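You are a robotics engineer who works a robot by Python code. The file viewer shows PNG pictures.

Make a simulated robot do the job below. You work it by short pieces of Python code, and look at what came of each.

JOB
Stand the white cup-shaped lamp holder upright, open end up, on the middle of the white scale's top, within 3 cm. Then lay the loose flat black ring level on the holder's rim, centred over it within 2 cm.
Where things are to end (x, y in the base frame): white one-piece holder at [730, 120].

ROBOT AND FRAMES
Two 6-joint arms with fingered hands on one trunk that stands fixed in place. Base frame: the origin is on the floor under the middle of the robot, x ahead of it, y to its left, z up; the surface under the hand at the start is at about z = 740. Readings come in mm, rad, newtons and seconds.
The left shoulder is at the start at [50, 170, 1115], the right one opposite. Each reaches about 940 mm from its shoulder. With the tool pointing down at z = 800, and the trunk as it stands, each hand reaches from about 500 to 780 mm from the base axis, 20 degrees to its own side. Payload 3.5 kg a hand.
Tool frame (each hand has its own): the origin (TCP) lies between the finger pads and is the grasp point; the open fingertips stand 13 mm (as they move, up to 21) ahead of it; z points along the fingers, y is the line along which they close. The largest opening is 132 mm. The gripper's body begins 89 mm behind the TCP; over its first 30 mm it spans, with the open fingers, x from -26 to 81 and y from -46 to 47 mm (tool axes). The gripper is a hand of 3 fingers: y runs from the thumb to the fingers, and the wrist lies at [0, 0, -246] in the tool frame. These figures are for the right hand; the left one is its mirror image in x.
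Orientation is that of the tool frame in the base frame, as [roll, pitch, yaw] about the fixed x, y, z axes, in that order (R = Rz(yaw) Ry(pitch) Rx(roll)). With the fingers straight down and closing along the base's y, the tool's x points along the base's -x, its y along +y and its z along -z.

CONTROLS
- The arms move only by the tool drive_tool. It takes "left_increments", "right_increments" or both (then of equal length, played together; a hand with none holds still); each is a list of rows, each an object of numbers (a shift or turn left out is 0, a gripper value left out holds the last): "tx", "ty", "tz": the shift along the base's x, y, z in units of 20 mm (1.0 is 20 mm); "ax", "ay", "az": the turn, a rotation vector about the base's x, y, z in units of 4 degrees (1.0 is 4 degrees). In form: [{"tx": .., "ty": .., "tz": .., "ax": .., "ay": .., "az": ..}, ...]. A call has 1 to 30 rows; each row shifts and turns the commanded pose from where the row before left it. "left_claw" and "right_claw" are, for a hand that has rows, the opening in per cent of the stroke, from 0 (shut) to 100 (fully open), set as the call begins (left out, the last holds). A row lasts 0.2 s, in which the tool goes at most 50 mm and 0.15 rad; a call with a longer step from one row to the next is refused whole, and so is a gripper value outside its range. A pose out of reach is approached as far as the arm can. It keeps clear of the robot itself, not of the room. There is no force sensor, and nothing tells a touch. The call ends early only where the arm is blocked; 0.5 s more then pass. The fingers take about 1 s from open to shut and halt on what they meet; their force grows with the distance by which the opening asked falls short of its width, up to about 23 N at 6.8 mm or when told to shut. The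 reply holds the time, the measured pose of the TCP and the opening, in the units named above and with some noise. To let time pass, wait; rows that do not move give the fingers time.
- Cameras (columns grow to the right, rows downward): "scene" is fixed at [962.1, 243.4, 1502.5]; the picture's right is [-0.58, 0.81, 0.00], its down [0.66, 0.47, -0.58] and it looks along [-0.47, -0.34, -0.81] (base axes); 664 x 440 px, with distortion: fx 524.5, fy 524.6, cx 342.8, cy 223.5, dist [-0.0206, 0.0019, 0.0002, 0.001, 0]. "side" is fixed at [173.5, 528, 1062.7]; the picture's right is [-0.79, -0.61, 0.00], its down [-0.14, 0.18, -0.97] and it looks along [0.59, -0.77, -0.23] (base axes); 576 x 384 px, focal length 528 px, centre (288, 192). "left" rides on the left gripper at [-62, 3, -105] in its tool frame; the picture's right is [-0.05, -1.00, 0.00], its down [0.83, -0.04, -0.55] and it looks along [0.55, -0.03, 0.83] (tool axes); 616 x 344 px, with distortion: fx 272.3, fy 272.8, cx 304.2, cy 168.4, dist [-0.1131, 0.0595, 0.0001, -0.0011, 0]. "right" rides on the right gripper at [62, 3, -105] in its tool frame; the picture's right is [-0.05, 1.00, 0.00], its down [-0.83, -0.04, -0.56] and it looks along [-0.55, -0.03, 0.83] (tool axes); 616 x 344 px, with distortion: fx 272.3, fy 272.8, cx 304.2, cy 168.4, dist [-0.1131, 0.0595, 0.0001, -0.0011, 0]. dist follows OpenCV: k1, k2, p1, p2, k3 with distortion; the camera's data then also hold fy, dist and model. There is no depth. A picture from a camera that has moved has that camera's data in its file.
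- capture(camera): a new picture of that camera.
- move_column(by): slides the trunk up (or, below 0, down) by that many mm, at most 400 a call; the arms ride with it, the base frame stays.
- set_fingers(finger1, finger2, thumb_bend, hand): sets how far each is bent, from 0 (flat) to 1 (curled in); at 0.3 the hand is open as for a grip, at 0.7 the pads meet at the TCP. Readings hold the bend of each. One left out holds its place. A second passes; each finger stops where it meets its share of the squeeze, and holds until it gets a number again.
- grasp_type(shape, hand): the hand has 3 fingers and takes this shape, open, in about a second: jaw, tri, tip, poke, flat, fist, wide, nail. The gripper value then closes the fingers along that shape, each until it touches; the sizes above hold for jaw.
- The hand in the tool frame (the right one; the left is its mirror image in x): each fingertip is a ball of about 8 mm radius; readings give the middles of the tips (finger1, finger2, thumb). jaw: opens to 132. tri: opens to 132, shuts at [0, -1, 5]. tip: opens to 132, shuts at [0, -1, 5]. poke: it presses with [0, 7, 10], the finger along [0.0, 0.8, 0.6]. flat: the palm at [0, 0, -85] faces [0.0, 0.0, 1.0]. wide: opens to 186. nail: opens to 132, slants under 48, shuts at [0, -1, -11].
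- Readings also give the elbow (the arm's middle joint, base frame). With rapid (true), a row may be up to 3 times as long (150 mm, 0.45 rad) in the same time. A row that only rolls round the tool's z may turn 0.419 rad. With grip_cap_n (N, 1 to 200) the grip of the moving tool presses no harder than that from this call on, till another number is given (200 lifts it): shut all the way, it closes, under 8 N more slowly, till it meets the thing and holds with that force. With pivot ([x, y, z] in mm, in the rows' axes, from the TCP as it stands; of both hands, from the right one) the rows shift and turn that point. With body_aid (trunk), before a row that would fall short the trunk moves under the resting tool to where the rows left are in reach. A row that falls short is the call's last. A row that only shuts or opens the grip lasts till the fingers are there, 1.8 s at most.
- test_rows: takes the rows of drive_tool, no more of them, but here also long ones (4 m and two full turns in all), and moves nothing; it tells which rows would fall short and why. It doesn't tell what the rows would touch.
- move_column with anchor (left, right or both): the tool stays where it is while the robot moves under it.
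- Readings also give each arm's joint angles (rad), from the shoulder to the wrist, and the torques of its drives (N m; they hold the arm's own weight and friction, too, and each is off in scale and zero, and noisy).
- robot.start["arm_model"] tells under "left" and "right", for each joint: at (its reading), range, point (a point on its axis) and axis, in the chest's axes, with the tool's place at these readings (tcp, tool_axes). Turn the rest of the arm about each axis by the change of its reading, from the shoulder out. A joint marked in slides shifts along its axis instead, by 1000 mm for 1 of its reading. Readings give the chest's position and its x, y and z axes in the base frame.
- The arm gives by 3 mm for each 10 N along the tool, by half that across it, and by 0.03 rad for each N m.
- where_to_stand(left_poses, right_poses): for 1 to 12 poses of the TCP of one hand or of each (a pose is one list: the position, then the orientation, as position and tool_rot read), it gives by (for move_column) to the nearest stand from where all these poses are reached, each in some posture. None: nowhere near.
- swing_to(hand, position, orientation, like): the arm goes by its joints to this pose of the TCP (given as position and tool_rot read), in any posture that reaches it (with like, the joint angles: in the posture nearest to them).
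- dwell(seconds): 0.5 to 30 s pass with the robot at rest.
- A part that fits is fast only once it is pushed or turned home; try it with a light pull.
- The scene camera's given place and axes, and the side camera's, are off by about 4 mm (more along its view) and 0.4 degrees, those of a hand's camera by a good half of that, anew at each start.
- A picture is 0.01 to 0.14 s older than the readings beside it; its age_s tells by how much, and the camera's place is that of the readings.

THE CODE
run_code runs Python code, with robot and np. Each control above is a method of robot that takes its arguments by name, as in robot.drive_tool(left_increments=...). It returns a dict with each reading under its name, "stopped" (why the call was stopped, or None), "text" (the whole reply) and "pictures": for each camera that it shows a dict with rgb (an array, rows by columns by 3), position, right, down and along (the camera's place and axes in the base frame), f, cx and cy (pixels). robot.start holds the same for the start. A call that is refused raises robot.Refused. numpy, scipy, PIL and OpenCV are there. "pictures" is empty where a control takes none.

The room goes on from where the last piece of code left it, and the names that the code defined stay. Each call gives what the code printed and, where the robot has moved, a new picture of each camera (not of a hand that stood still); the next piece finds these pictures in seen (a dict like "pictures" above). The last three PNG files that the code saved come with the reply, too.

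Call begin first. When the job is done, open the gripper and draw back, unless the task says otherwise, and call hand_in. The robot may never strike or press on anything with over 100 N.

Request:
begin()

```text
The code runs in /workdir/runs/start0.
t: 0.0
left_position: [544.0, 123.9, 1015.5]
left_tool_rot: [3.14, 0.0, -3.141]
left_gripper_width: 131.8
left_shape: jaw
left_bend: [0.3, 0.3, 0.3]
left_fingertips: [[-11.6, 73.6, 5.0], [12.8, 74.1, 5.2], [-0.1, -75.3, 4.4]]
left_joint angles: [-0.091, 1.861, 0.0, 0.098, 0.0, -1.859, 1.662]
left_joint torques: [0.47, 11.19, 1.06, 6.42, 0.08, -0.02, -0.01]
left_elbow: [447.9, 134.8, 1232.4]
right_position: [594.6, -308.3, 954.5]
right_tool_rot: [-3.141, 0.001, 3.141]
right_gripper_width: 132.1
right_shape: jaw
right_bend: [0.3, 0.3, 0.3]
right_fingertips: [[12.4, 74.2, 4.6], [-12.2, 74.2, 4.9], [0.4, -75.1, 3.6]]
right_joint angles: [0.248, 1.724, 0.0, 0.148, 0.0, -1.724, -1.817]
right_joint torques: [-0.35, 13.73, 0.56, 3.35, 0.1, 0.04, 0.04]
right_elbow: [500.0, -281.2, 1188.4]
trunk travel left (down, up): [-600.0, 110.0]
chest position: [-0.2, 0.0, 1115.7]
chest axes: [[1.0, -0.0002, -0.0002], [0.0002, 1.0, 0.0002], [0.0002, -0.0002, 1.0]]
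at 0 s; pictures: scene, right, left, side
```

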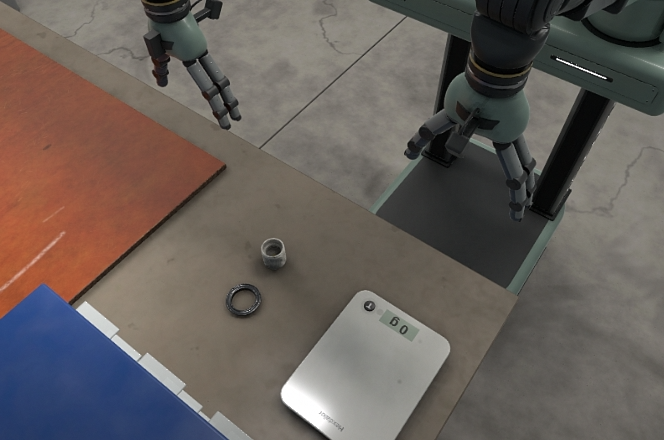

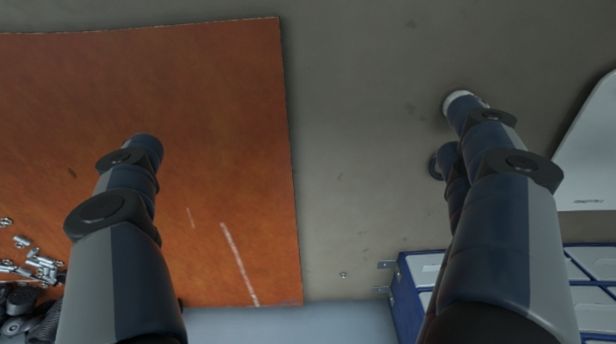

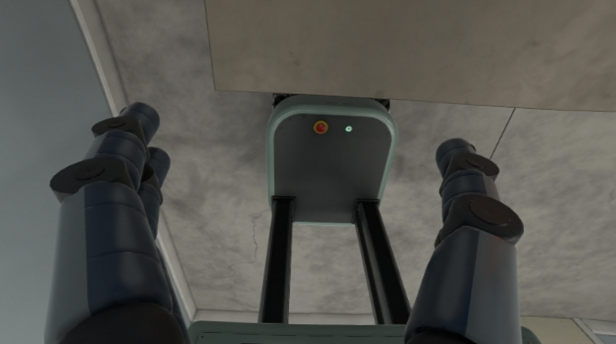

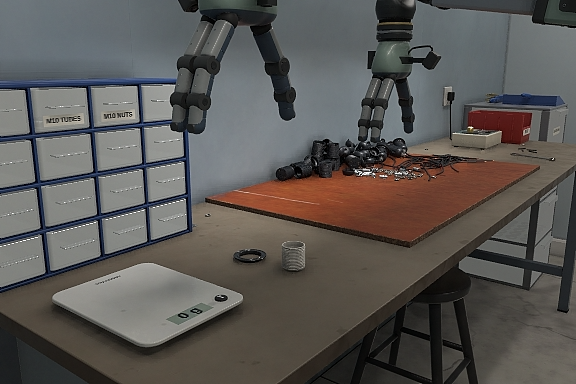

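```python
import cv2, json
from PIL import Image
S=robot.start
print(S.keys())
for k,p in S['pictures'].items():
    print(k,{a:(b if a!='rgb' else b.shape) for a,b in p.items()})
print(S['arm_model'])
def crop(p,box,s,name):
    im=Image.fromarray(p['rgb']).crop(box)
    im=im.resize((im.width*s,im.height*s),Image.BICUBIC); im.save(name)
crop(S['pictures']['scene'],(200,220,320,340),8,'a.png')
crop(S['pictures']['side'],(215,220,335,290),8,'b.png')
crop(S['pictures']['scene'],(260,270,470,440),5,'c.png')
```

```text
dict_keys(['stopped', 'text', 't', 'left_position', 'left_tool_rot', 'left_gripper_width', 'left_shape', 'left_bend', 'left_fingertips', 'left_joint angles', 'left_joint torques', 'left_elbow', 'right_position', 'right_tool_rot', 'right_gripper_width', 'right_shape', 'right_bend', 'right_fingertips', 'right_joint angles', 'right_joint torques', 'right_elbow', 'trunk travel left (down, up)', 'chest position', 'chest axes', 'pictures', 'arm_model'])
scene {'position': array([ 962.1,  243.4, 1502.5]), 'right': array([-0.5817,  0.8134,  0.    ]), 'down': array([ 0.6619,  0.4733, -0.5813]), 'along': array([-0.4728, -0.3381, -0.8137]), 'f': 524.5, 'cx': 342.8, 'cy': 223.5, 'fy': 524.6, 'dist': array([-0.0206,  0.0019,  0.0002,  0.001 ,  0.    ]), 'model': 'radial', 'age_s': 0.04, 'rgb': (440, 664, 3)}
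right {'position': array([ 533.7, -302.9, 1060.1]), 'right': array([5.110e-02, 9.987e-01, 8.000e-04]), 'down': array([ 0.8298, -0.0429,  0.5565]), 'along': array([ 0.5558, -0.0278, -0.8309]), 'f': 272.3, 'cx': 304.2, 'cy': 168.4, 'fy': 272.8, 'dist': array([-1.131e-01,  5.950e-02,  1.000e-04, -1.100e-03,  0.000e+00]), 'model': 'radial', 'age_s': 0.043, 'rgb': (344, 616, 3)}
left {'position': array([ 606.8,  127.7, 1121.5]), 'right': array([ 0.054 , -0.9985, -0.0016]), 'down': array([-0.8306, -0.0459,  0.555 ]), 'along': array([-0.5542, -0.0286, -0.8319]), 'f': 272.3, 'cx': 304.2, 'cy': 168.4, 'fy': 272.8, 'dist': array([-1.131e-01,  5.950e-02,  1.000e-04, -1.100e-03,  0.000e+00]), 'model': 'radial', 'age_s': 0.046, 'rgb': (344, 616, 3)}
side {'position': array([ 173.5,  528. , 1062.7]), 'right': array([-0.7911, -0.6116,  0.    ]), 'down': array([-0.1421,  0.1838, -0.9726]), 'along': array([ 0.5949, -0.7695, -0.2323]), 'f': 527.5, 'cx': 288.0, 'cy': 192.0, 'age_s': 0.037, 'rgb': (384, 576, 3)}
{'left': {'at': [-0.09006, 1.86035, 0.0, 0.09704, 0.0, -1.85947, 1.66103], 'range': [[-1.8675, 1.8675], [0.66323, 2.40855], [0.0, 0.0], [0.0, 0.27925], [-2.86234, 2.86234], [-2.00713, 2.00713], [-3.00197, 3.00197]], 'point': [[49.8, 170.2, -129.3], [49.8, 170.2, 0.7], [336.1, 144.4, 86.4], [447.9, 134.3, 119.9], [447.9, 134.3, 119.9], [543.3, 125.7, 148.4], [543.4, 125.7, 83.4]], 'axis': [[-0.0002, 0.0002, 1.0], [-0.0899, -0.996, 0.0002], [0.0, 0.0, 0.0], [0.9544, -0.0861, 0.2858], [-0.9544, 0.0861, -0.2858], [-0.0899, -0.996, 0.0001], [-0.0011, 0.0002, 1.0]], 'slides': [False, False, False, True, False, False, False], 'tcp': [543.6, 125.7, -97.9], 'tool_axes': [[-1.0, -0.0003, -0.0011], [-0.0003, 1.0, -0.0002], [0.0011, -0.0002, -1.0]]}, 'right': {'at': [0.24696, 1.72421, 0.0, 0.14818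, 0.0, -1.72421, -1.81759], 'range': [[-1.8675, 1.8675], [0.66323, 2.40855], [0.0, 0.0], [0.0, 0.27925], [-2.86234, 2.86234], [-2.00713, 2.00713], [-3.00197, 3.00197]], 'point': [[49.8, -169.8, -129.3], [49.8, -169.8, 0.7], [337.3, -242.3, 46.7], [498.4, -282.9, 72.4], [498.4, -282.9, 72.4], [594.2, -307.1, 87.7], [594.2, -307.1, 22.7]], 'axis': [[0.0002, -0.0002, -1.0], [-0.2445, -0.9696, 0.0002], [0.0, 0.0, 0.0], [0.9582, -0.2416, 0.1531], [0.9582, -0.2416, 0.1531], [-0.2446, -0.9696, 0.0002], [0.0002, -0.0003, -1.0]], 'slides': [False, False, False, True, False, False, False], 'tcp': [594.3, -307.1, -158.6], 'tool_axes': [[-1.0, 0.0002, -0.0002], [0.0002, 1.0, -0.0003], [0.0002, -0.0003, -1.0]]}}
at 0 s; pictures: a.png, b.png, c.png
```

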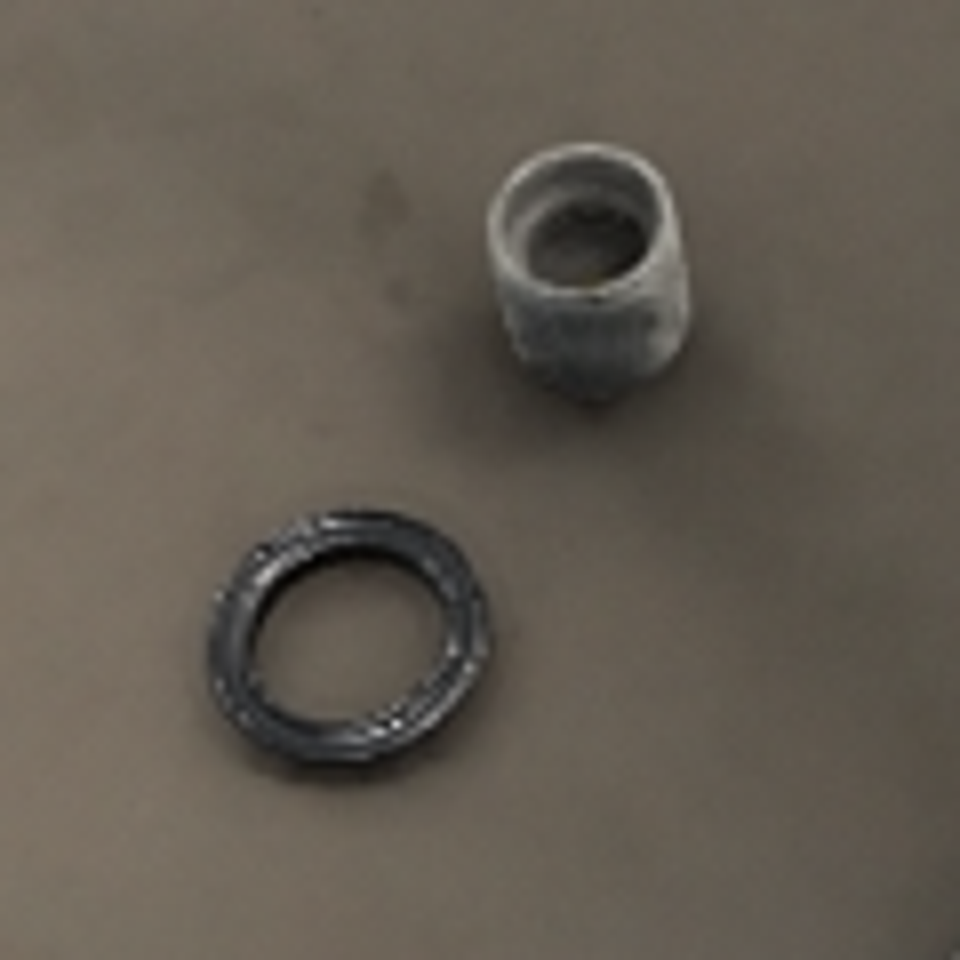

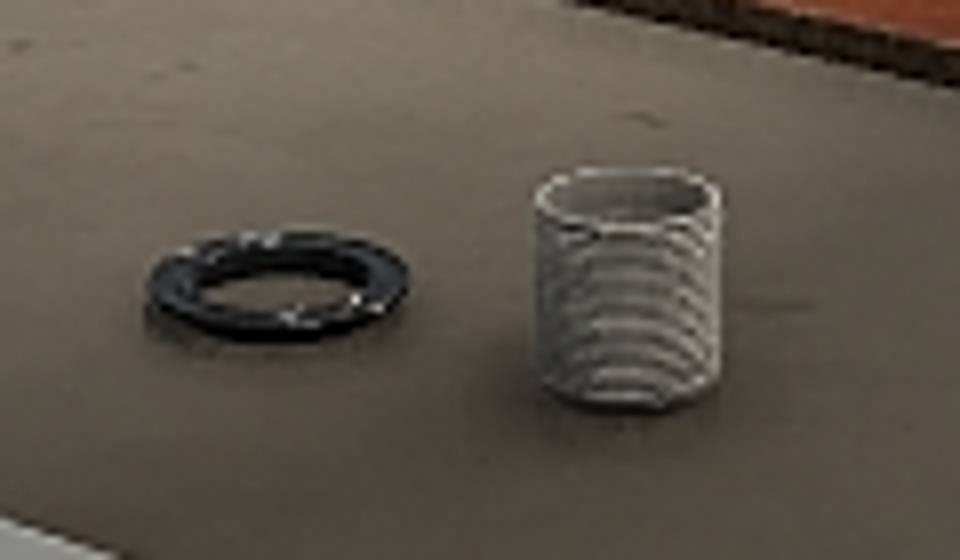

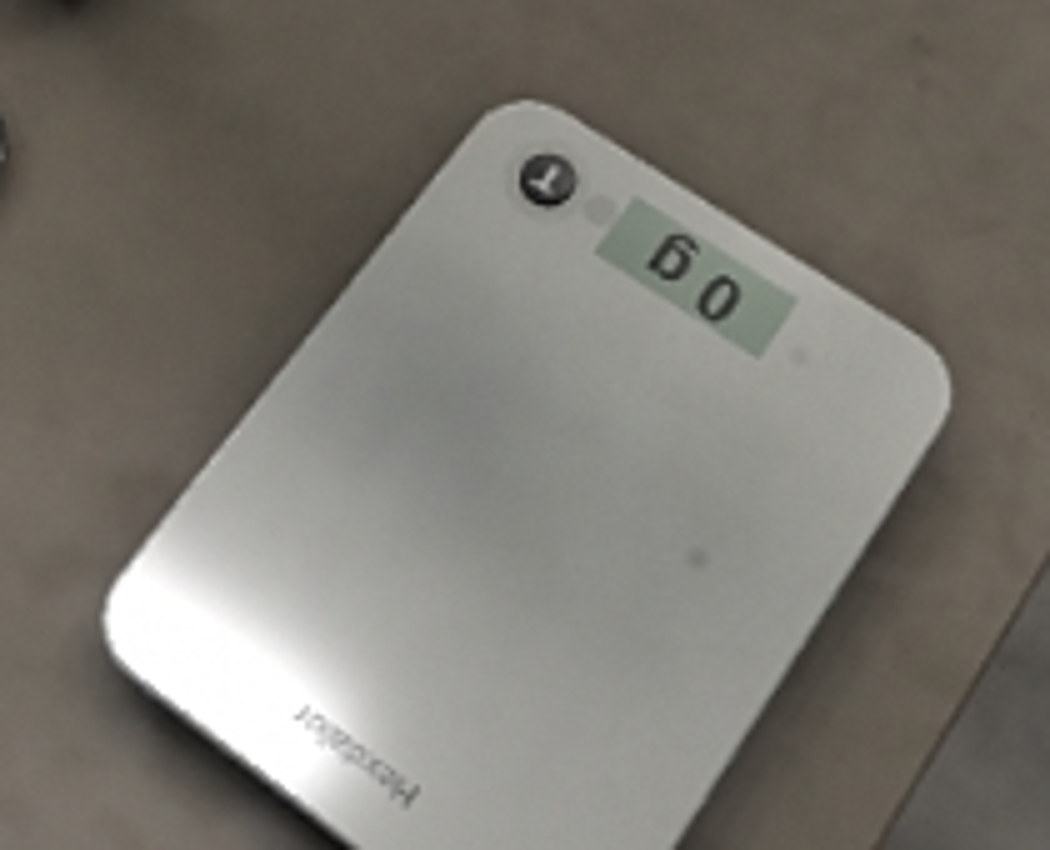

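```python
from scipy.spatial.transform import Rotation as Rot
from scipy.optimize import least_squares
def KD(p):
    K=np.array([[p['f'],0,p['cx']],[0,p.get('fy',p['f']),p['cy']],[0,0,1.]])
    return K,np.array(p.get('dist',np.zeros(5)),float)
def ray(p,u,v):
    K,D=KD(p)
    x,y=cv2.undistortPointsIter(np.array([[[u,v]]],float),K,D,None,None,(3,100,1e-9))[0,0]
    d=p['right']*x+p['down']*y+p['along']
    return np.array(p['position'],float),d/np.linalg.norm(d)
def onz(p,u,v,z):
    o,d=ray(p,u,v); return o+d*(z-o[2])/d[2]
def proj(p,X):
    X=np.atleast_2d(np.array(X,float))-p['position']
    c=np.stack([X@p['right'],X@p['down'],X@p['along']],1)
    K,D=KD(p)
    return cv2.projectPoints(c,np.zeros(3),np.zeros(3),K,D)[0][:,0]
def tri(obs):
    A=np.zeros((3,3));b=np.zeros(3)
    for p,u,v in obs:
        o,d=ray(p,u,v);M=np.eye(3)-np.outer(d,d);A+=M;b+=M@o
    X=np.linalg.solve(A,b)
    return X,[np.linalg.norm(np.cross(X-ray(p,u,v)[0],ray(p,u,v)[1])).round(1) for p,u,v in obs]
np.set_printoptions(precision=1,suppress=True,linewidth=160)
P=S['pictures'];sc=P['scene'];sd=P['side']
c=lambda x0,y0,s,u,v:(x0+(u+.5)/s-.5,y0+(v+.5)/s-.5)
print('holder top',tri([(sc,*c(200,220,8,582,220)),(sd,*c(215,220,8,628,200))]))
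print('ring',tri([(sc,*c(200,220,8,350,635)),(sd,*c(215,220,8,280,277))]))
print('button',tri([(sc,*c(260,270,5,547,180)),(sd,221,298)]))
print('holder bottom', onz(sd,*c(215,220,8,628,382),740))
for z in (755,760):
  print([onz(sc,*c(260,270,5,u,v),z) for u,v in [(515,80),(975,365),(85,625),(680,848)]])
  print([onz(sd,u,v,z) for u,v in [(148,262),(248,297),(145,347),(47,296)]])
for n,(a,b) in dict(hold=((490,220),(675,220)),ringo=((210,650),(492,620)),ringi=((252,650),(450,620))).items():
    z=780 if n=='hold' else 746
    print(n,np.linalg.norm(onz(sc,*c(200,220,8,*a),z)-onz(sc,*c(200,220,8,*b),z)))
crop(P['side'],(30,240,270,360),4,'b.png')
crop(P['right'],(400,60,616,220),4,'a.png')
```

```text
holder top (array([ 655.2, -115. ,  787.2]), [np.float64(5.0), np.float64(5.0)])
ring (array([ 742.2, -106.8,  753.3]), [np.float64(4.5), np.float64(4.5)])
button (array([639.8,  64.7, 763.9]), [np.float64(4.2), np.float64(4.2)])
holder bottom [ 666.5 -123.3  740. ]
[array([609.4,  30.5, 755. ]), array([609.3, 198.4, 755. ]), array([826.1,  30.1, 755. ]), array([778.7, 200.2, 755. ])]
[array([842.8,  31.8, 755. ]), array([626.2,  32. , 755. ]), array([629.4, 201.5, 755. ]), array([847.1, 198.7, 755. ])]
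[array([611.8,  31.9, 760. ]), array([611.6, 198.7, 760. ]), array([827. ,  31.6, 760. ]), array([780. , 200.5, 760. ])]
[array([831.9,  39.8, 760. ]), array([618.8,  40.1, 760. ]), array([622. , 206.8, 760. ]), array([836.2, 204. , 760. ])]
hold 38.00333653284105
ringo 56.535464696586814
ringi 39.770401034296
at 0 s; pictures: b.png, a.png
```

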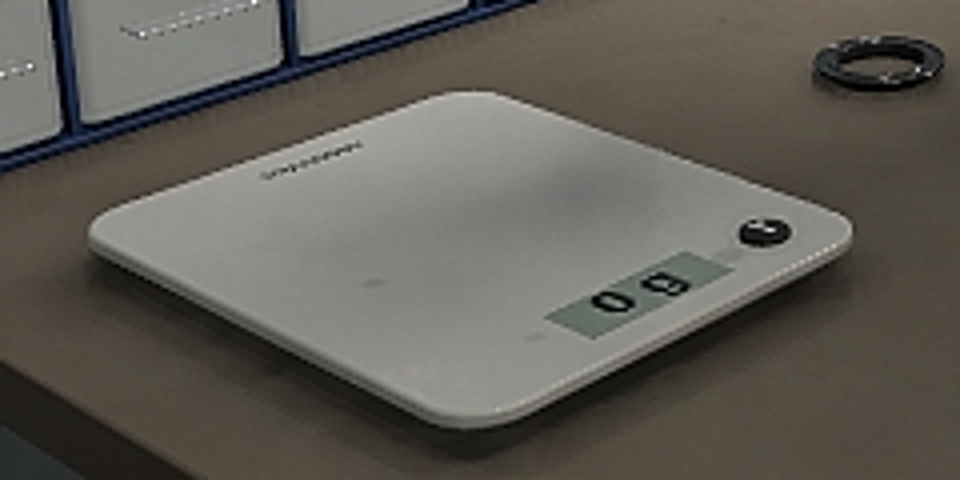

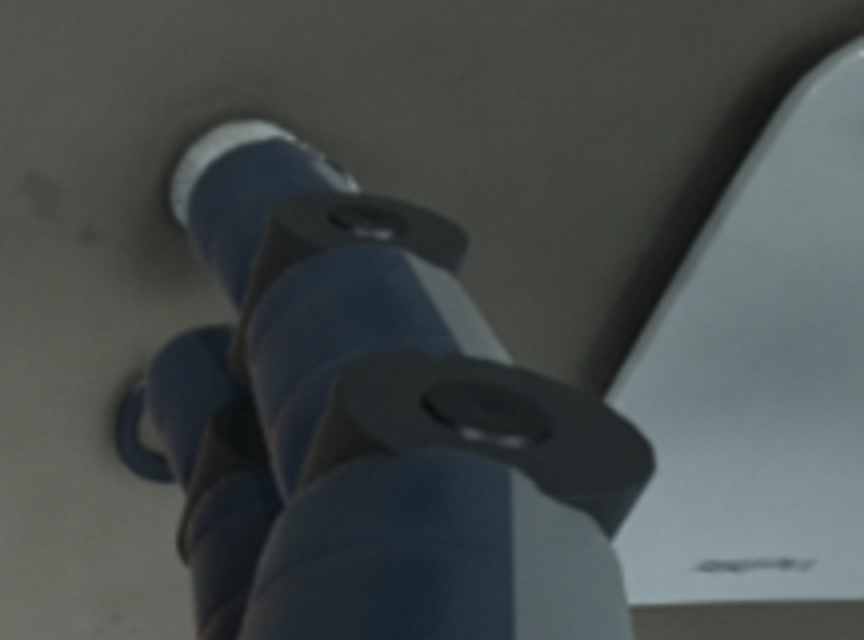

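```python
last=dict(S)
def upd(r):
    global last
    last={**last,**{k:v for k,v in r.items() if k!='pictures'}}
    if r.get('stopped'): print('STOPPED',r['stopped'])
    return r
def pose(h):
    return np.array(last[h+'_position'],float),Rot.from_euler('xyz',last[h+'_tool_rot'])
DOWN=Rot.from_euler('xyz',[np.pi,0,np.pi])
def yawed(deg,tilt=0): return Rot.from_euler('z',deg,degrees=True)*Rot.from_euler('y',tilt,degrees=True)*DOWN
def mkrows(dp,rv,step=25,astep=6):
    n=int(max(1,np.ceil(np.linalg.norm(dp)/step),np.ceil(np.degrees(np.linalg.norm(rv))/astep)))
    a=np.degrees(rv)/4/n; t=np.array(dp)/20/n
    return [dict(tx=float(t[0]),ty=float(t[1]),tz=float(t[2]),ax=float(a[0]),ay=float(a[1]),az=float(a[2])) for _ in range(n)]
def show(h):
    p,R=pose(h)
    print(h,p,np.round(np.degrees(last[h+'_tool_rot']),1),'w',last[h+'_gripper_width'],'bend',last[h+'_bend'],'t',last['t'])
def rel(h,dp,rv=np.zeros(3),step=25,astep=6,**kw):
    rows=mkrows(dp,rv,step,astep)
    for i in range(0,len(rows),30):
        r=upd(robot.drive_tool(**{h+'_increments':rows[i:i+30]},**kw))
        if r.get('stopped'): break
    show(h); return r
def go(h,p,R=None,**kw):
    p0,R0=pose(h)
    rv=np.zeros(3) if R is None else (R*R0.inv()).as_rotvec()
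    return rel(h,np.array(p,float)-p0,rv,**kw)
def test(h,wps):
    p0,R0=pose(h);rows=[]
    for p,R in wps:
        R=R0 if R is None else R
        rows+=mkrows(np.array(p,float)-p0,(R*R0.inv()).as_rotvec(),400,90);p0,R0=np.array(p,float),R
    r=robot.test_rows(**{h+'_increments':rows});print(r['text'])
test('right',[((640,-120,900),DOWN),((655,-115,760),None),((742,-107,900),None),((742,-107,745),None),((742,-107,860),None),((730,120,860),None),((730,120,780),None)])
r=go('right',(650,-118,900),DOWN)
print(r['text'])
```

```text
right hand would fall short: row 4, 5, 6, 7 (row 4: joint 3 at its end (1 is at the shoulder); short by 38.0 mm and 0.0 rad; no clear posture reaches the last pose from here; it does with the tool turned by [0.367, -0.367, 0.0] rad about the base axes; with body_aid the robot looks for a place from which the rows are in reach)
right fingertips at the last pose, as now bent (base frame): [[718.0, 195.0, 776.0], [742.0, 195.0, 776.0], [730.0, 46.0, 777.0]]
right [ 648.7 -117.6  899.9] [-180.     0.1  180. ] w 132.1 bend [0.3, 0.3, 0.3] t 3.0
t: 3.0
left_position: [544.2, 124.0, 1015.6]
left_tool_rot: [3.14, 0.0, -3.141]
left_gripper_width: 131.8
left_shape: jaw
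left_bend: [0.3, 0.3, 0.3]
left_fingertips: [[-11.6, 73.6, 5.0], [12.8, 74.1, 5.2], [-0.1, -75.3, 4.4]]
left_joint angles: [-0.091, 1.861, 0.0, 0.098, 0.0, -1.861, 1.662]
left_joint torques: [0.77, 11.18, 0.96, 6.27, 0.05, -0.01, 0.02]
left_elbow: [447.9, 134.8, 1232.4]
right_position: [648.7, -117.6, 899.9]
right_tool_rot: [-3.141, 0.001, 3.141]
right_gripper_width: 132.1
right_shape: jaw
right_bend: [0.3, 0.3, 0.3]
right_fingertips: [[12.4, 74.2, 4.6], [-12.2, 74.2, 4.9], [0.4, -75.1, 3.6]]
right_joint angles: [-0.086, 1.623, 0.0, 0.182, 0.0, -1.623, -1.484]
right_joint torques: [-0.31, 14.81, 0.25, 1.74, 0.12, 0.06, 0.02]
right_elbow: [550.4, -123.9, 1141.0]
right joints allow a turn about the tool's z of: [4.363, -1.396]
trunk travel left (down, up): [-600.0, 110.0]
chest position: [-0.1, 0.2, 1115.7]
chest axes: [[1.0, 0.0, -0.0002], [0.0, 1.0, 0.0], [0.0002, 0.0, 1.0]]
at 3 s; pictures: scene, right, side
```

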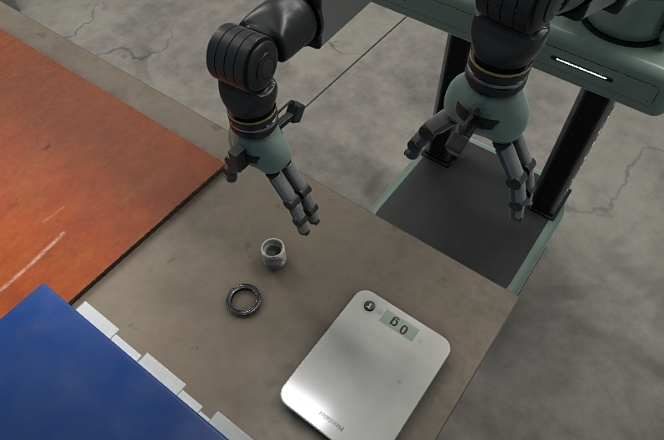

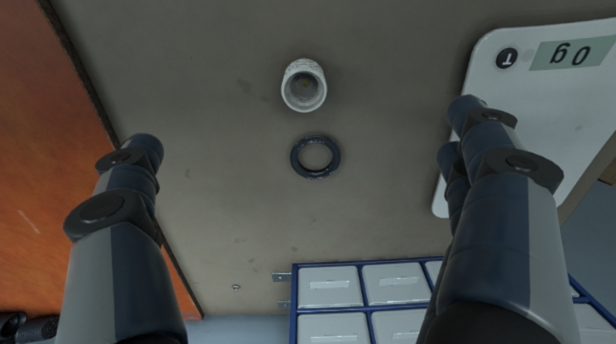

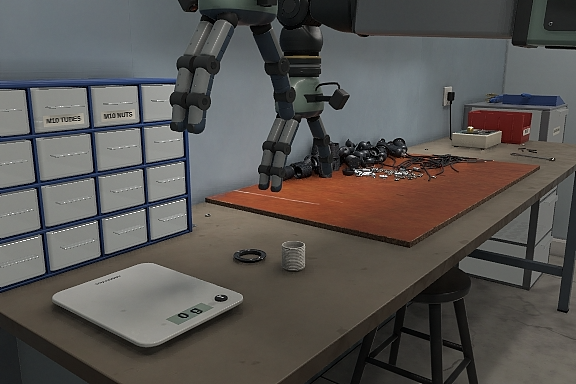

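```python
V=[dict(seen['right'])]
crop(seen['right'],(260,45,370,190),7,'a.png')
r=go('right',(650,-115,835),DOWN)
p=robot.capture(camera='right')['pictures']['right'];V.append(p)
print(p['position'])
crop(p,(240,60,380,260),5,'b.png')
```

```text
right [ 650.6 -114.4  835.2] [-180.    -0.1  180. ] w 132.1 bend [0.3, 0.3, 0.3] t 4.2
[ 589.4 -110.   940.1]
at 4 s; pictures: scene, right, side, a.png, b.png
```

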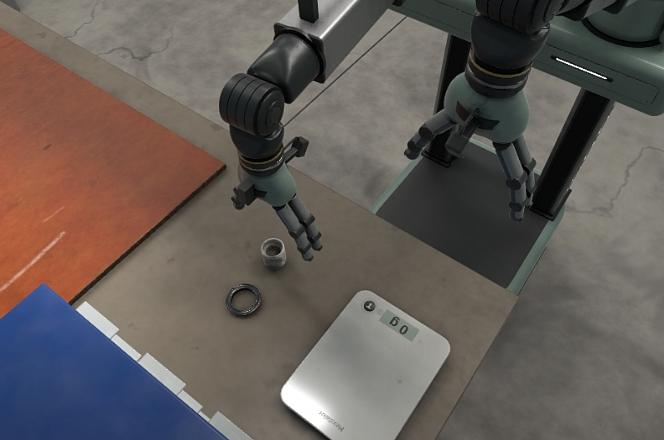

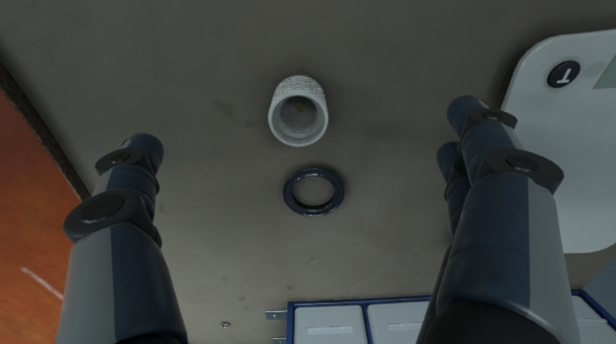

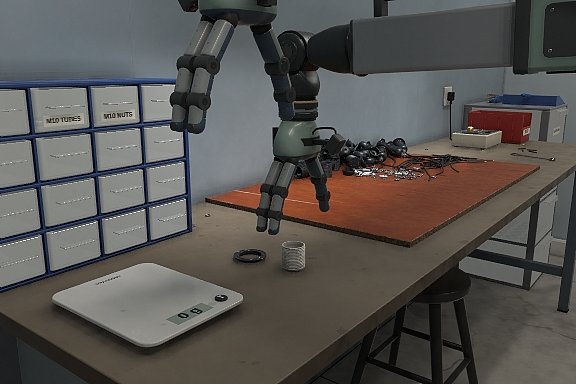

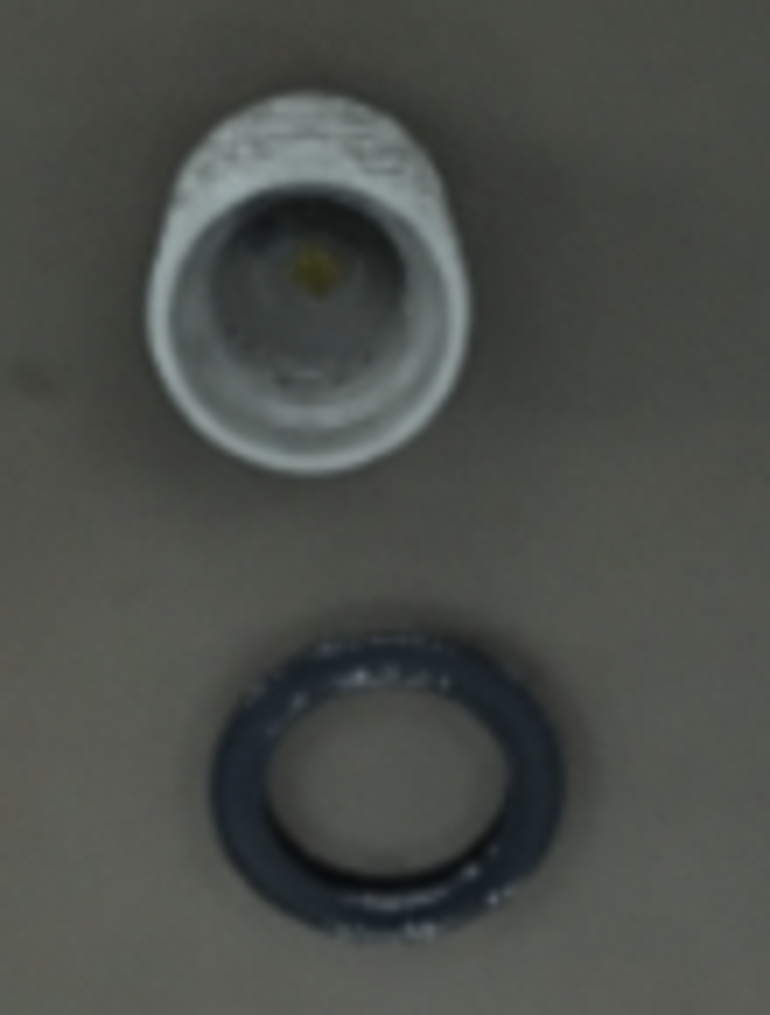

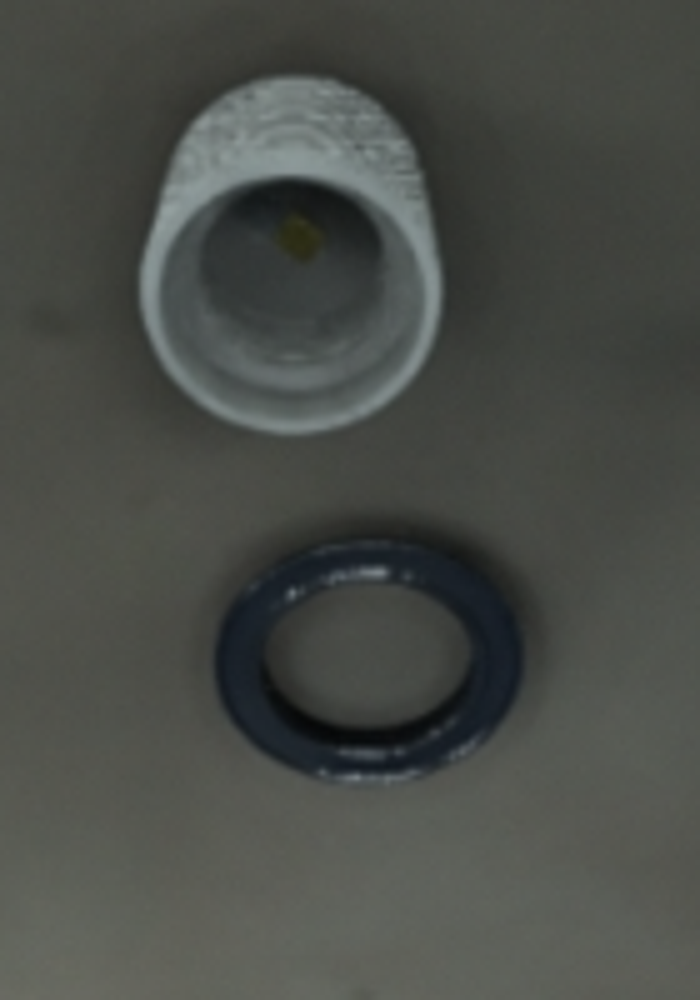

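```python
def fitc(p,pts,z):
    X=np.array([onz(p,u,v,z)[:2] for u,v in pts])
    f=least_squares(lambda q:np.linalg.norm(X-q[:2],axis=1)-q[2],[*X.mean(0),20])
    return f.x,np.abs(f.fun).max().round(2)
A=lambda L:[c(260,45,7,u,v) for u,v in L]
B=lambda L:[c(240,60,5,u,v) for u,v in L]
print('brass',tri([(V[0],*c(260,45,7,315,270)),(V[1],*c(240,60,5,300,238))]))
for z in (778,782,786,790):
    print('rim in',z,fitc(V[0],A([(168,315),(450,315),(310,184),(310,455)]),z),fitc(V[1],B([(160,290),(425,290),(292,176),(292,418)]),z))
    print('rim out',z,fitc(V[0],A([(147,320),(471,320),(310,475)]),z),fitc(V[1],B([(140,295),(444,295),(292,435)]),z))
for z in (742,746,750):
    print('ring out',z,fitc(V[0],A([(211,790),(567,780),(390,940)]),z),fitc(V[1],B([(216,665),(524,660),(370,786)]),z))
    print('ring in',z,fitc(V[0],A([(265,785),(510,775),(388,688)]),z),fitc(V[1],B([(264,660),(473,655),(368,585)]),z))
print('spot',tri([(V[0],243,86),(V[1],225,110)]),tri([(V[0],236,287),(V[1],225.5,325)]))
for h in ('left',):
    test(h,[((655,-115,900),DOWN),((655,-115,765),None),((655,-115,830),None),((730,120,830),None),((730,120,785),None)])
print(robot.where_to_stand(right_poses=[[742,-107,748,np.pi,0,np.pi]])['text'])
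print(robot.where_to_stand(left_poses=[[742,-107,748,np.pi,0,np.pi]])['text'])
```

```text
brass (array([ 657.4, -116.1,  762.3]), [np.float64(0.6), np.float64(0.6)])
rim in 778 (array([ 659.6, -116.3,   16.9]), np.float64(0.15)) (array([ 659.9, -117.6,   16.9]), np.float64(0.15))
rim out 778 (array([ 659.5, -116.3,   19.6]), np.float64(0.0)) (array([ 659.8, -117.6,   19.5]), np.float64(0.0))
rim in 782 (array([ 658.4, -116.3,   16.6]), np.float64(0.14)) (array([ 658.2, -117.4,   16.5]), np.float64(0.15))
rim out 782 (array([ 658.2, -116.3,   19.2]), np.float64(0.0)) (array([ 658.1, -117.4,   19. ]), np.float64(0.0))
rim in 786 (array([ 657.1, -116.2,   16.3]), np.float64(0.14)) (array([ 656.5, -117.2,   16.1]), np.float64(0.15))
rim out 786 (array([ 657. , -116.2,   18.9]), np.float64(0.0)) (array([ 656.3, -117.3,   18.5]), np.float64(0.0))
rim in 790 (array([ 655.8, -116.1,   16. ]), np.float64(0.14)) (array([ 654.7, -117. ,   15.6]), np.float64(0.14))
rim out 790 (array([ 655.7, -116.1,   18.5]), np.float64(0.0)) (array([ 654.6, -117.1,   18.1]), np.float64(0.0))
ring out 742 (array([ 749.2, -108.1,   28.8]), np.float64(0.0)) (array([ 750.6, -109.6,   28.8]), np.float64(0.0))
ring in 742 (array([ 749.5, -108.3,   20. ]), np.float64(0.0)) (array([ 750. , -109.8,   19.6]), np.float64(0.0))
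ring out 746 (array([ 746.7, -108.2,   28.3]), np.float64(0.0)) (array([ 747.4, -109.6,   28.2]), np.float64(0.0))
ring in 746 (array([ 747. , -108.4,   19.7]), np.float64(0.0)) (array([ 746.8, -109.8,   19.2]), np.float64(0.0))
ring out 750 (array([ 744.2, -108.3,   27.9]), np.float64(0.0)) (array([ 744.1, -109.6,   27.6]), np.float64(0.0))
ring in 750 (array([ 744.6, -108.4,   19.4]), np.float64(0.0)) (array([ 743.5, -109.8,   18.8]), np.float64(0.0))
spot (array([ 662.4, -174.7,  744.8]), [np.float64(0.6), np.float64(0.6)]) (array([ 991.3, -247.3,  745.2]), [np.float64(0.3), np.float64(0.3)])
left hand would fall short: row 1, 2, 3, 4 (row 1: the arm would meet the other arm; short by 87.0 mm and 0.0 rad; another posture of the arm reaches the last pose; with body_aid the robot looks for a place from which the rows are in reach)
left fingertips at the last pose, as now bent (base frame): [[742.0, 195.0, 781.0], [718.0, 195.0, 780.0], [730.0, 46.0, 782.0]]
by: None
by: None
at 4 s; pictures: scene, side
```

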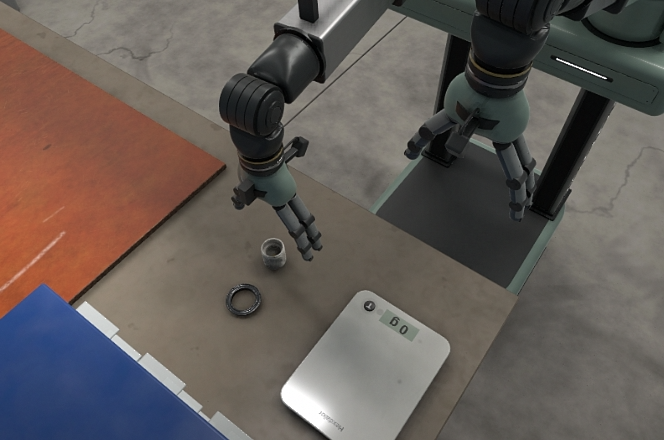

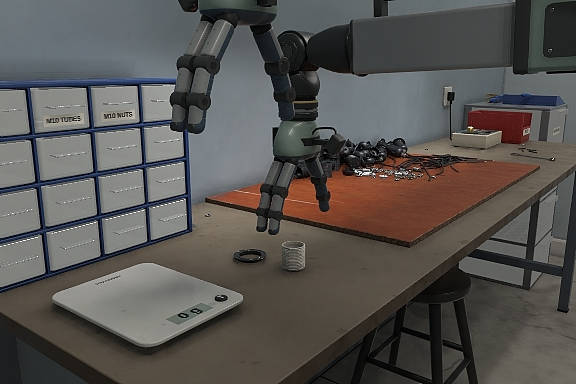

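```python
print('cabinet',onz(V[1],288,302,742),onz(V[1],420,297,742))
go('right',(650,-115,930))
go('right',(590,-400,950))
test('left',[((658,-117,900),DOWN),((658,-117,775),None),((658,-117,830),None),((730,120,830),None),((730,120,790),None)])
r=go('left',(658,-117,900),DOWN)
for w in (70,50,42,30,50):
    r=upd(robot.drive_tool(left_increments=[{}]*3,left_claw=w)); print(w,r['left_gripper_width'],r['left_fingertips'],r['left_bend'])
r=upd(robot.drive_tool(left_increments=[{}]*3,left_claw=65))
```

```text
cabinet [ 935.6 -149.8  742. ] [937.5  28.7 742. ]
right [ 650.2 -114.3  931.3] [-180.     0.1  180. ] w 132.1 bend [0.3, 0.3, 0.3] t 5.6
right [ 590.  -401.2  951.6] [179.9   0.1 180. ] w 132.1 bend [0.3, 0.3, 0.3] t 8.6
every row is in reach
left fingertips at the last pose, as now bent (base frame): [[742.0, 196.0, 786.0], [718.0, 196.0, 785.0], [730.0, 47.0, 787.0]]
left [ 656.6 -116.2  900.1] [ 179.9    0.  -180. ] w 131.8 bend [0.3, 0.3, 0.3] t 12.1
70 91.5 [[-12.9, 52.8, 6.2], [12.2, 53.5, 6.3], [0.0, -55.1, 4.2]] [0.42, 0.42, 0.43]
50 65.3 [[-11.8, 41.4, 5.3], [11.8, 41.2, 5.2], [0.5, -42.3, 4.3]] [0.5, 0.5, 0.5]
42 54.1 [[-12.0, 34.6, 5.5], [11.8, 34.9, 5.9], [0.8, -36.6, 4.5]] [0.54, 0.54, 0.53]
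30 39.7 [[-12.8, 27.6, 4.9], [11.5, 28.3, 5.0], [-0.7, -29.3, 4.4]] [0.58, 0.58, 0.58]
50 65.2 [[-12.0, 41.0, 5.0], [12.0, 41.0, 5.5], [-0.8, -41.4, 3.4]] [0.5, 0.5, 0.5]
at 21 s; pictures: scene, right, left, side
```

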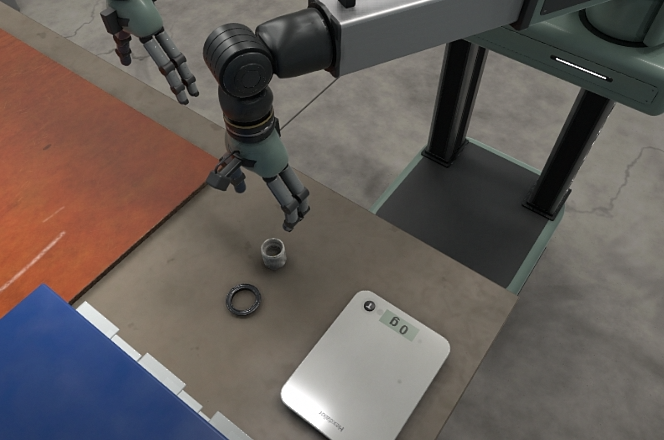

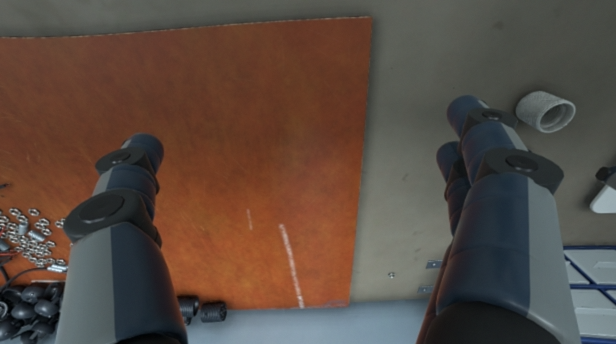

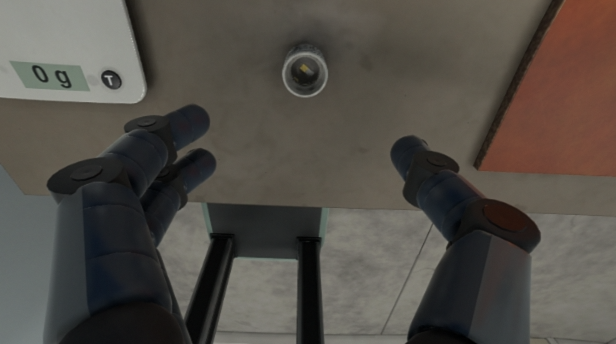

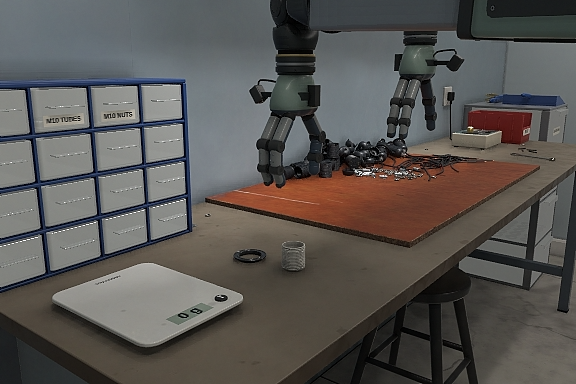

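```python
def cap(n): return robot.capture(camera=n)['pictures'][n]
L=[cap('left')]
go('left',(657,-117,850),DOWN); L.append(cap('left'))
go('left',(657,-117,810),DOWN); L.append(cap('left'))
def circ(cx,cy,z,r,n=72):
    t=np.linspace(0,2*np.pi,n,endpoint=False);return np.stack([cx+r*np.cos(t),cy+r*np.sin(t),z+0*t],1)
def over(p,curves,name,s=8,pad=12,box=None,gain=1):
    U=[proj(p,C) for C in curves]
    if box is None:
        al=np.vstack(U);box=(*np.floor(al.min(0)-pad).astype(int),*np.ceil(al.max(0)+pad).astype(int))
    im=Image.fromarray(np.clip(p['rgb'].astype(float)*gain,0,255).astype(np.uint8)).crop(box)
    im=np.array(im.resize((im.width*s,im.height*s),Image.BICUBIC))
    cols=[(255,0,0),(0,255,0),(0,200,255),(255,255,0),(255,0,255)]
    for i,u in enumerate(U):
        for q in (u-box[:2]+.5)*s-.5: cv2.circle(im,tuple(int(round(a)) for a in q),1,cols[i%5],-1)
    if name: Image.fromarray(im).save(name)
    print(name,tuple(int(b) for b in box),s)
    return im
for i,p in enumerate(L):
    over(p,[circ(658,-117,783,19.2),circ(658,-117,783,16.5),circ(658,-117,741,19.2)],'l%d.png'%i)
```

```text
left [ 657.6 -117.9  851.1] [ 179.8    0.  -180. ] w 82.6 bend [0.44, 0.44, 0.45] t 21.6
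left [ 657.6 -117.2  807. ] [-179.7    0.3  180. ] w 82.6 bend [0.44, 0.44, 0.45] t 22.6
l0.png (269, 34, 341, 114) 8
l1.png (258, 45, 342, 140) 8
l2.png (251, 61, 349, 173) 8
at 23 s; pictures: scene, left, side, l0.png, l1.png, l2.png
```

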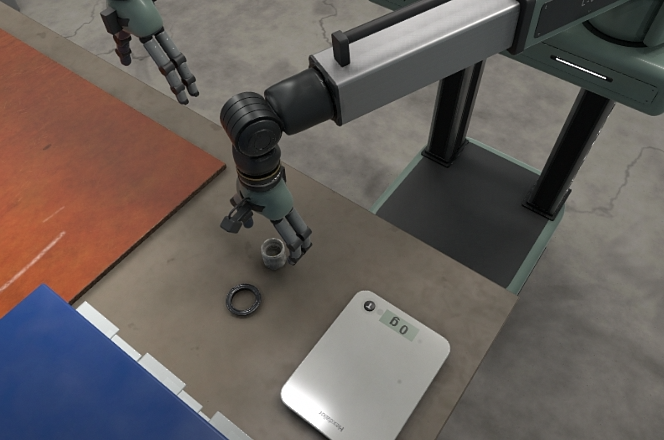

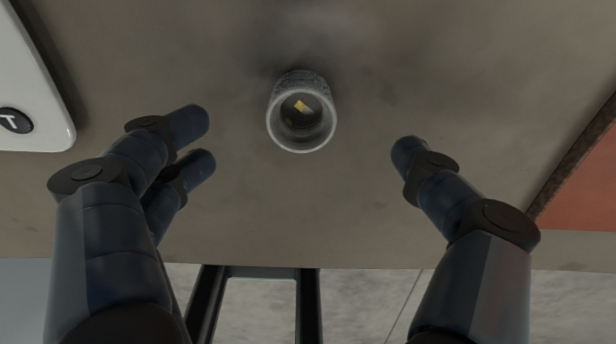

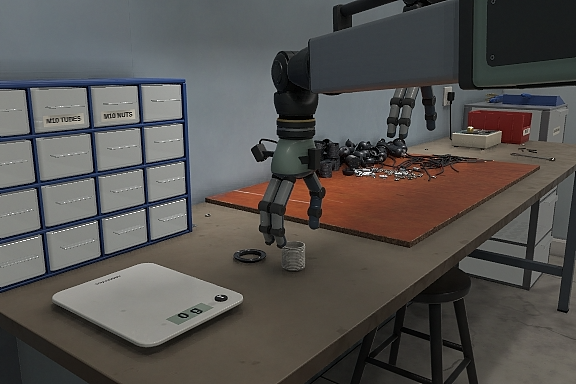

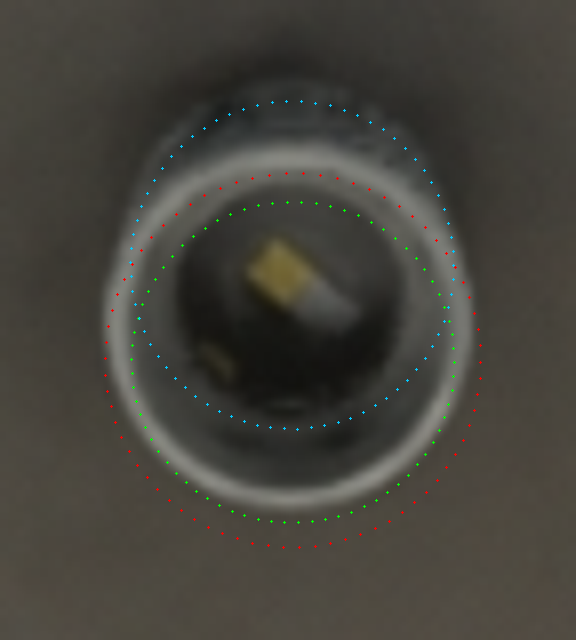

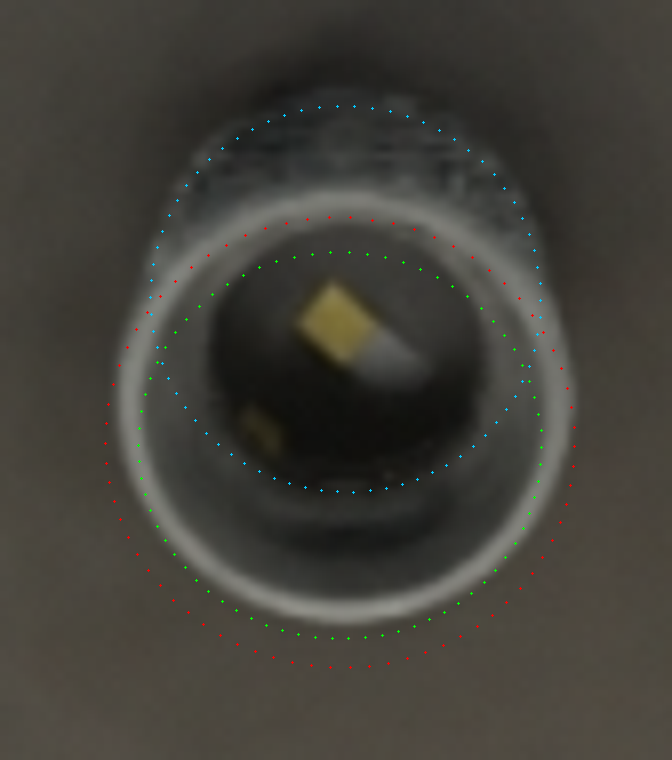

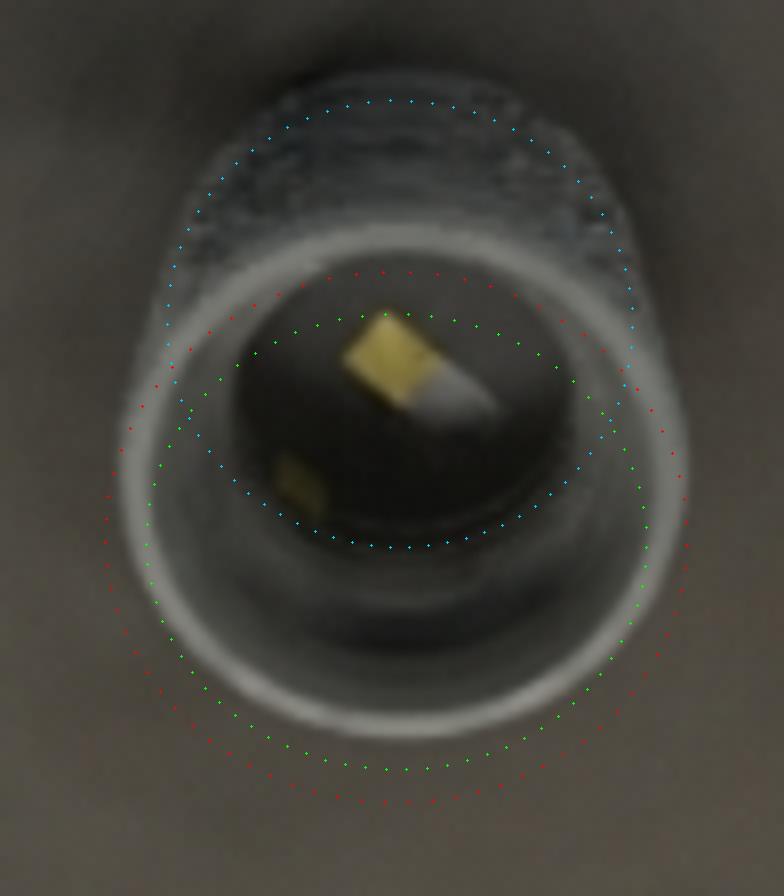

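```python
from scipy.ndimage import map_coordinates, gaussian_filter, gaussian_filter1d
from scipy.optimize import minimize
def gray(p): return p['rgb'].astype(float).mean(2)
def samp(g,U): return map_coordinates(g,[U[:,1],U[:,0]],order=3,mode='nearest',prefilter=False)
def ridgefit(p,x0,z):
    g=gaussian_filter(gray(p),0.5)
    def cost(q):
        return -(2*samp(g,proj(p,circ(q[0],q[1],z,q[2])))-samp(g,proj(p,circ(q[0],q[1],z,q[2]-2.2)))-samp(g,proj(p,circ(q[0],q[1],z,q[2]+2.2)))).mean()
    best=min((minimize(cost,np.array(x0)+[dx,dy,0],method='Nelder-Mead',options=dict(initial_simplex=np.array(x0)+[dx,dy,0]+np.vstack([np.zeros(3),np.eye(3)*.8]))) for dx in(-1.5,0,1.5) for dy in (-1,1)),key=lambda r:r.fun)
    return best.x
np.set_printoptions(precision=2)
for z in (774,778,782):
    print(z,[ridgefit(p,(660-(z-778)*.4,-117,18.2),z) for p in V],[ridgefit(p,(660+(z-778)*.4,-117,18.2),z) for p in L])
```

```text
774 [array([ 660.58, -116.47,   18.43]), array([ 661.54, -118.01,   18.54])] [array([ 659.12, -116.51,   18.08]), array([ 658.2 , -117.22,   18.17]), array([ 658.27, -117.35,   18.48])]
778 [array([ 659.3 , -116.41,   18.11]), array([ 659.79, -117.81,   18.09])] [array([ 660.16, -116.46,   17.77]), array([ 659.57, -117.21,   17.76]), array([ 660.04, -117.29,   17.95])]
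782 [array([ 658.02, -116.34,   17.79]), array([ 658.03, -117.62,   17.64])] [array([ 661.2 , -116.4 ,   17.45]), array([ 660.93, -117.19,   17.36]), array([ 661.8 , -117.22,   17.42])]
at 23 s; pictures: none, as the robot has not moved
```

```python
go('left',(659.8,-118,790),DOWN,step=10)
go('left',(659.8,-118,765),DOWN,step=8)
p,R=pose('left')
if np.linalg.norm(p-[659.8,-118,765])>1.5: go('left',(659.8,-118,765),DOWN)
r=upd(robot.drive_tool(left_increments=[{}]*2,left_claw=42))
show('left')
r=upd(robot.drive_tool(left_increments=[{}]*6,left_claw=0,grip_cap_n=8))
show('left');print(r['left_fingertips'])
crop(cap('side'),(240,190,350,290),8,'a.png')
```

```text
left [ 659.2 -117.8  790.8] [-179.7   -0.4  180. ] w 82.6 bend [0.44, 0.44, 0.45] t 23.5
left [ 659.9 -116.8  766.3] [179.7   0.1 179.9] w 82.6 bend [0.44, 0.44, 0.45] t 24.7
left [ 659.3 -119.7  765.5] [179.7   0.1 179.9] w 82.6 bend [0.44, 0.44, 0.45] t 25.3
left [ 659.2 -119.8  765.4] [179.7   0.1 179.9] w 55.4 bend [0.54, 0.54, 0.53] t 26.7
left [ 659.2 -119.7  765.4] [179.7   0.1 179.9] w 33.1 bend [0.6, 0.61, 0.6] t 29.3
[[-11.3, 23.6, 5.3], [12.1, 22.6, 4.4], [0.3, -24.7, 3.7]]
at 29 s; pictures: scene, left, side, a.png
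```

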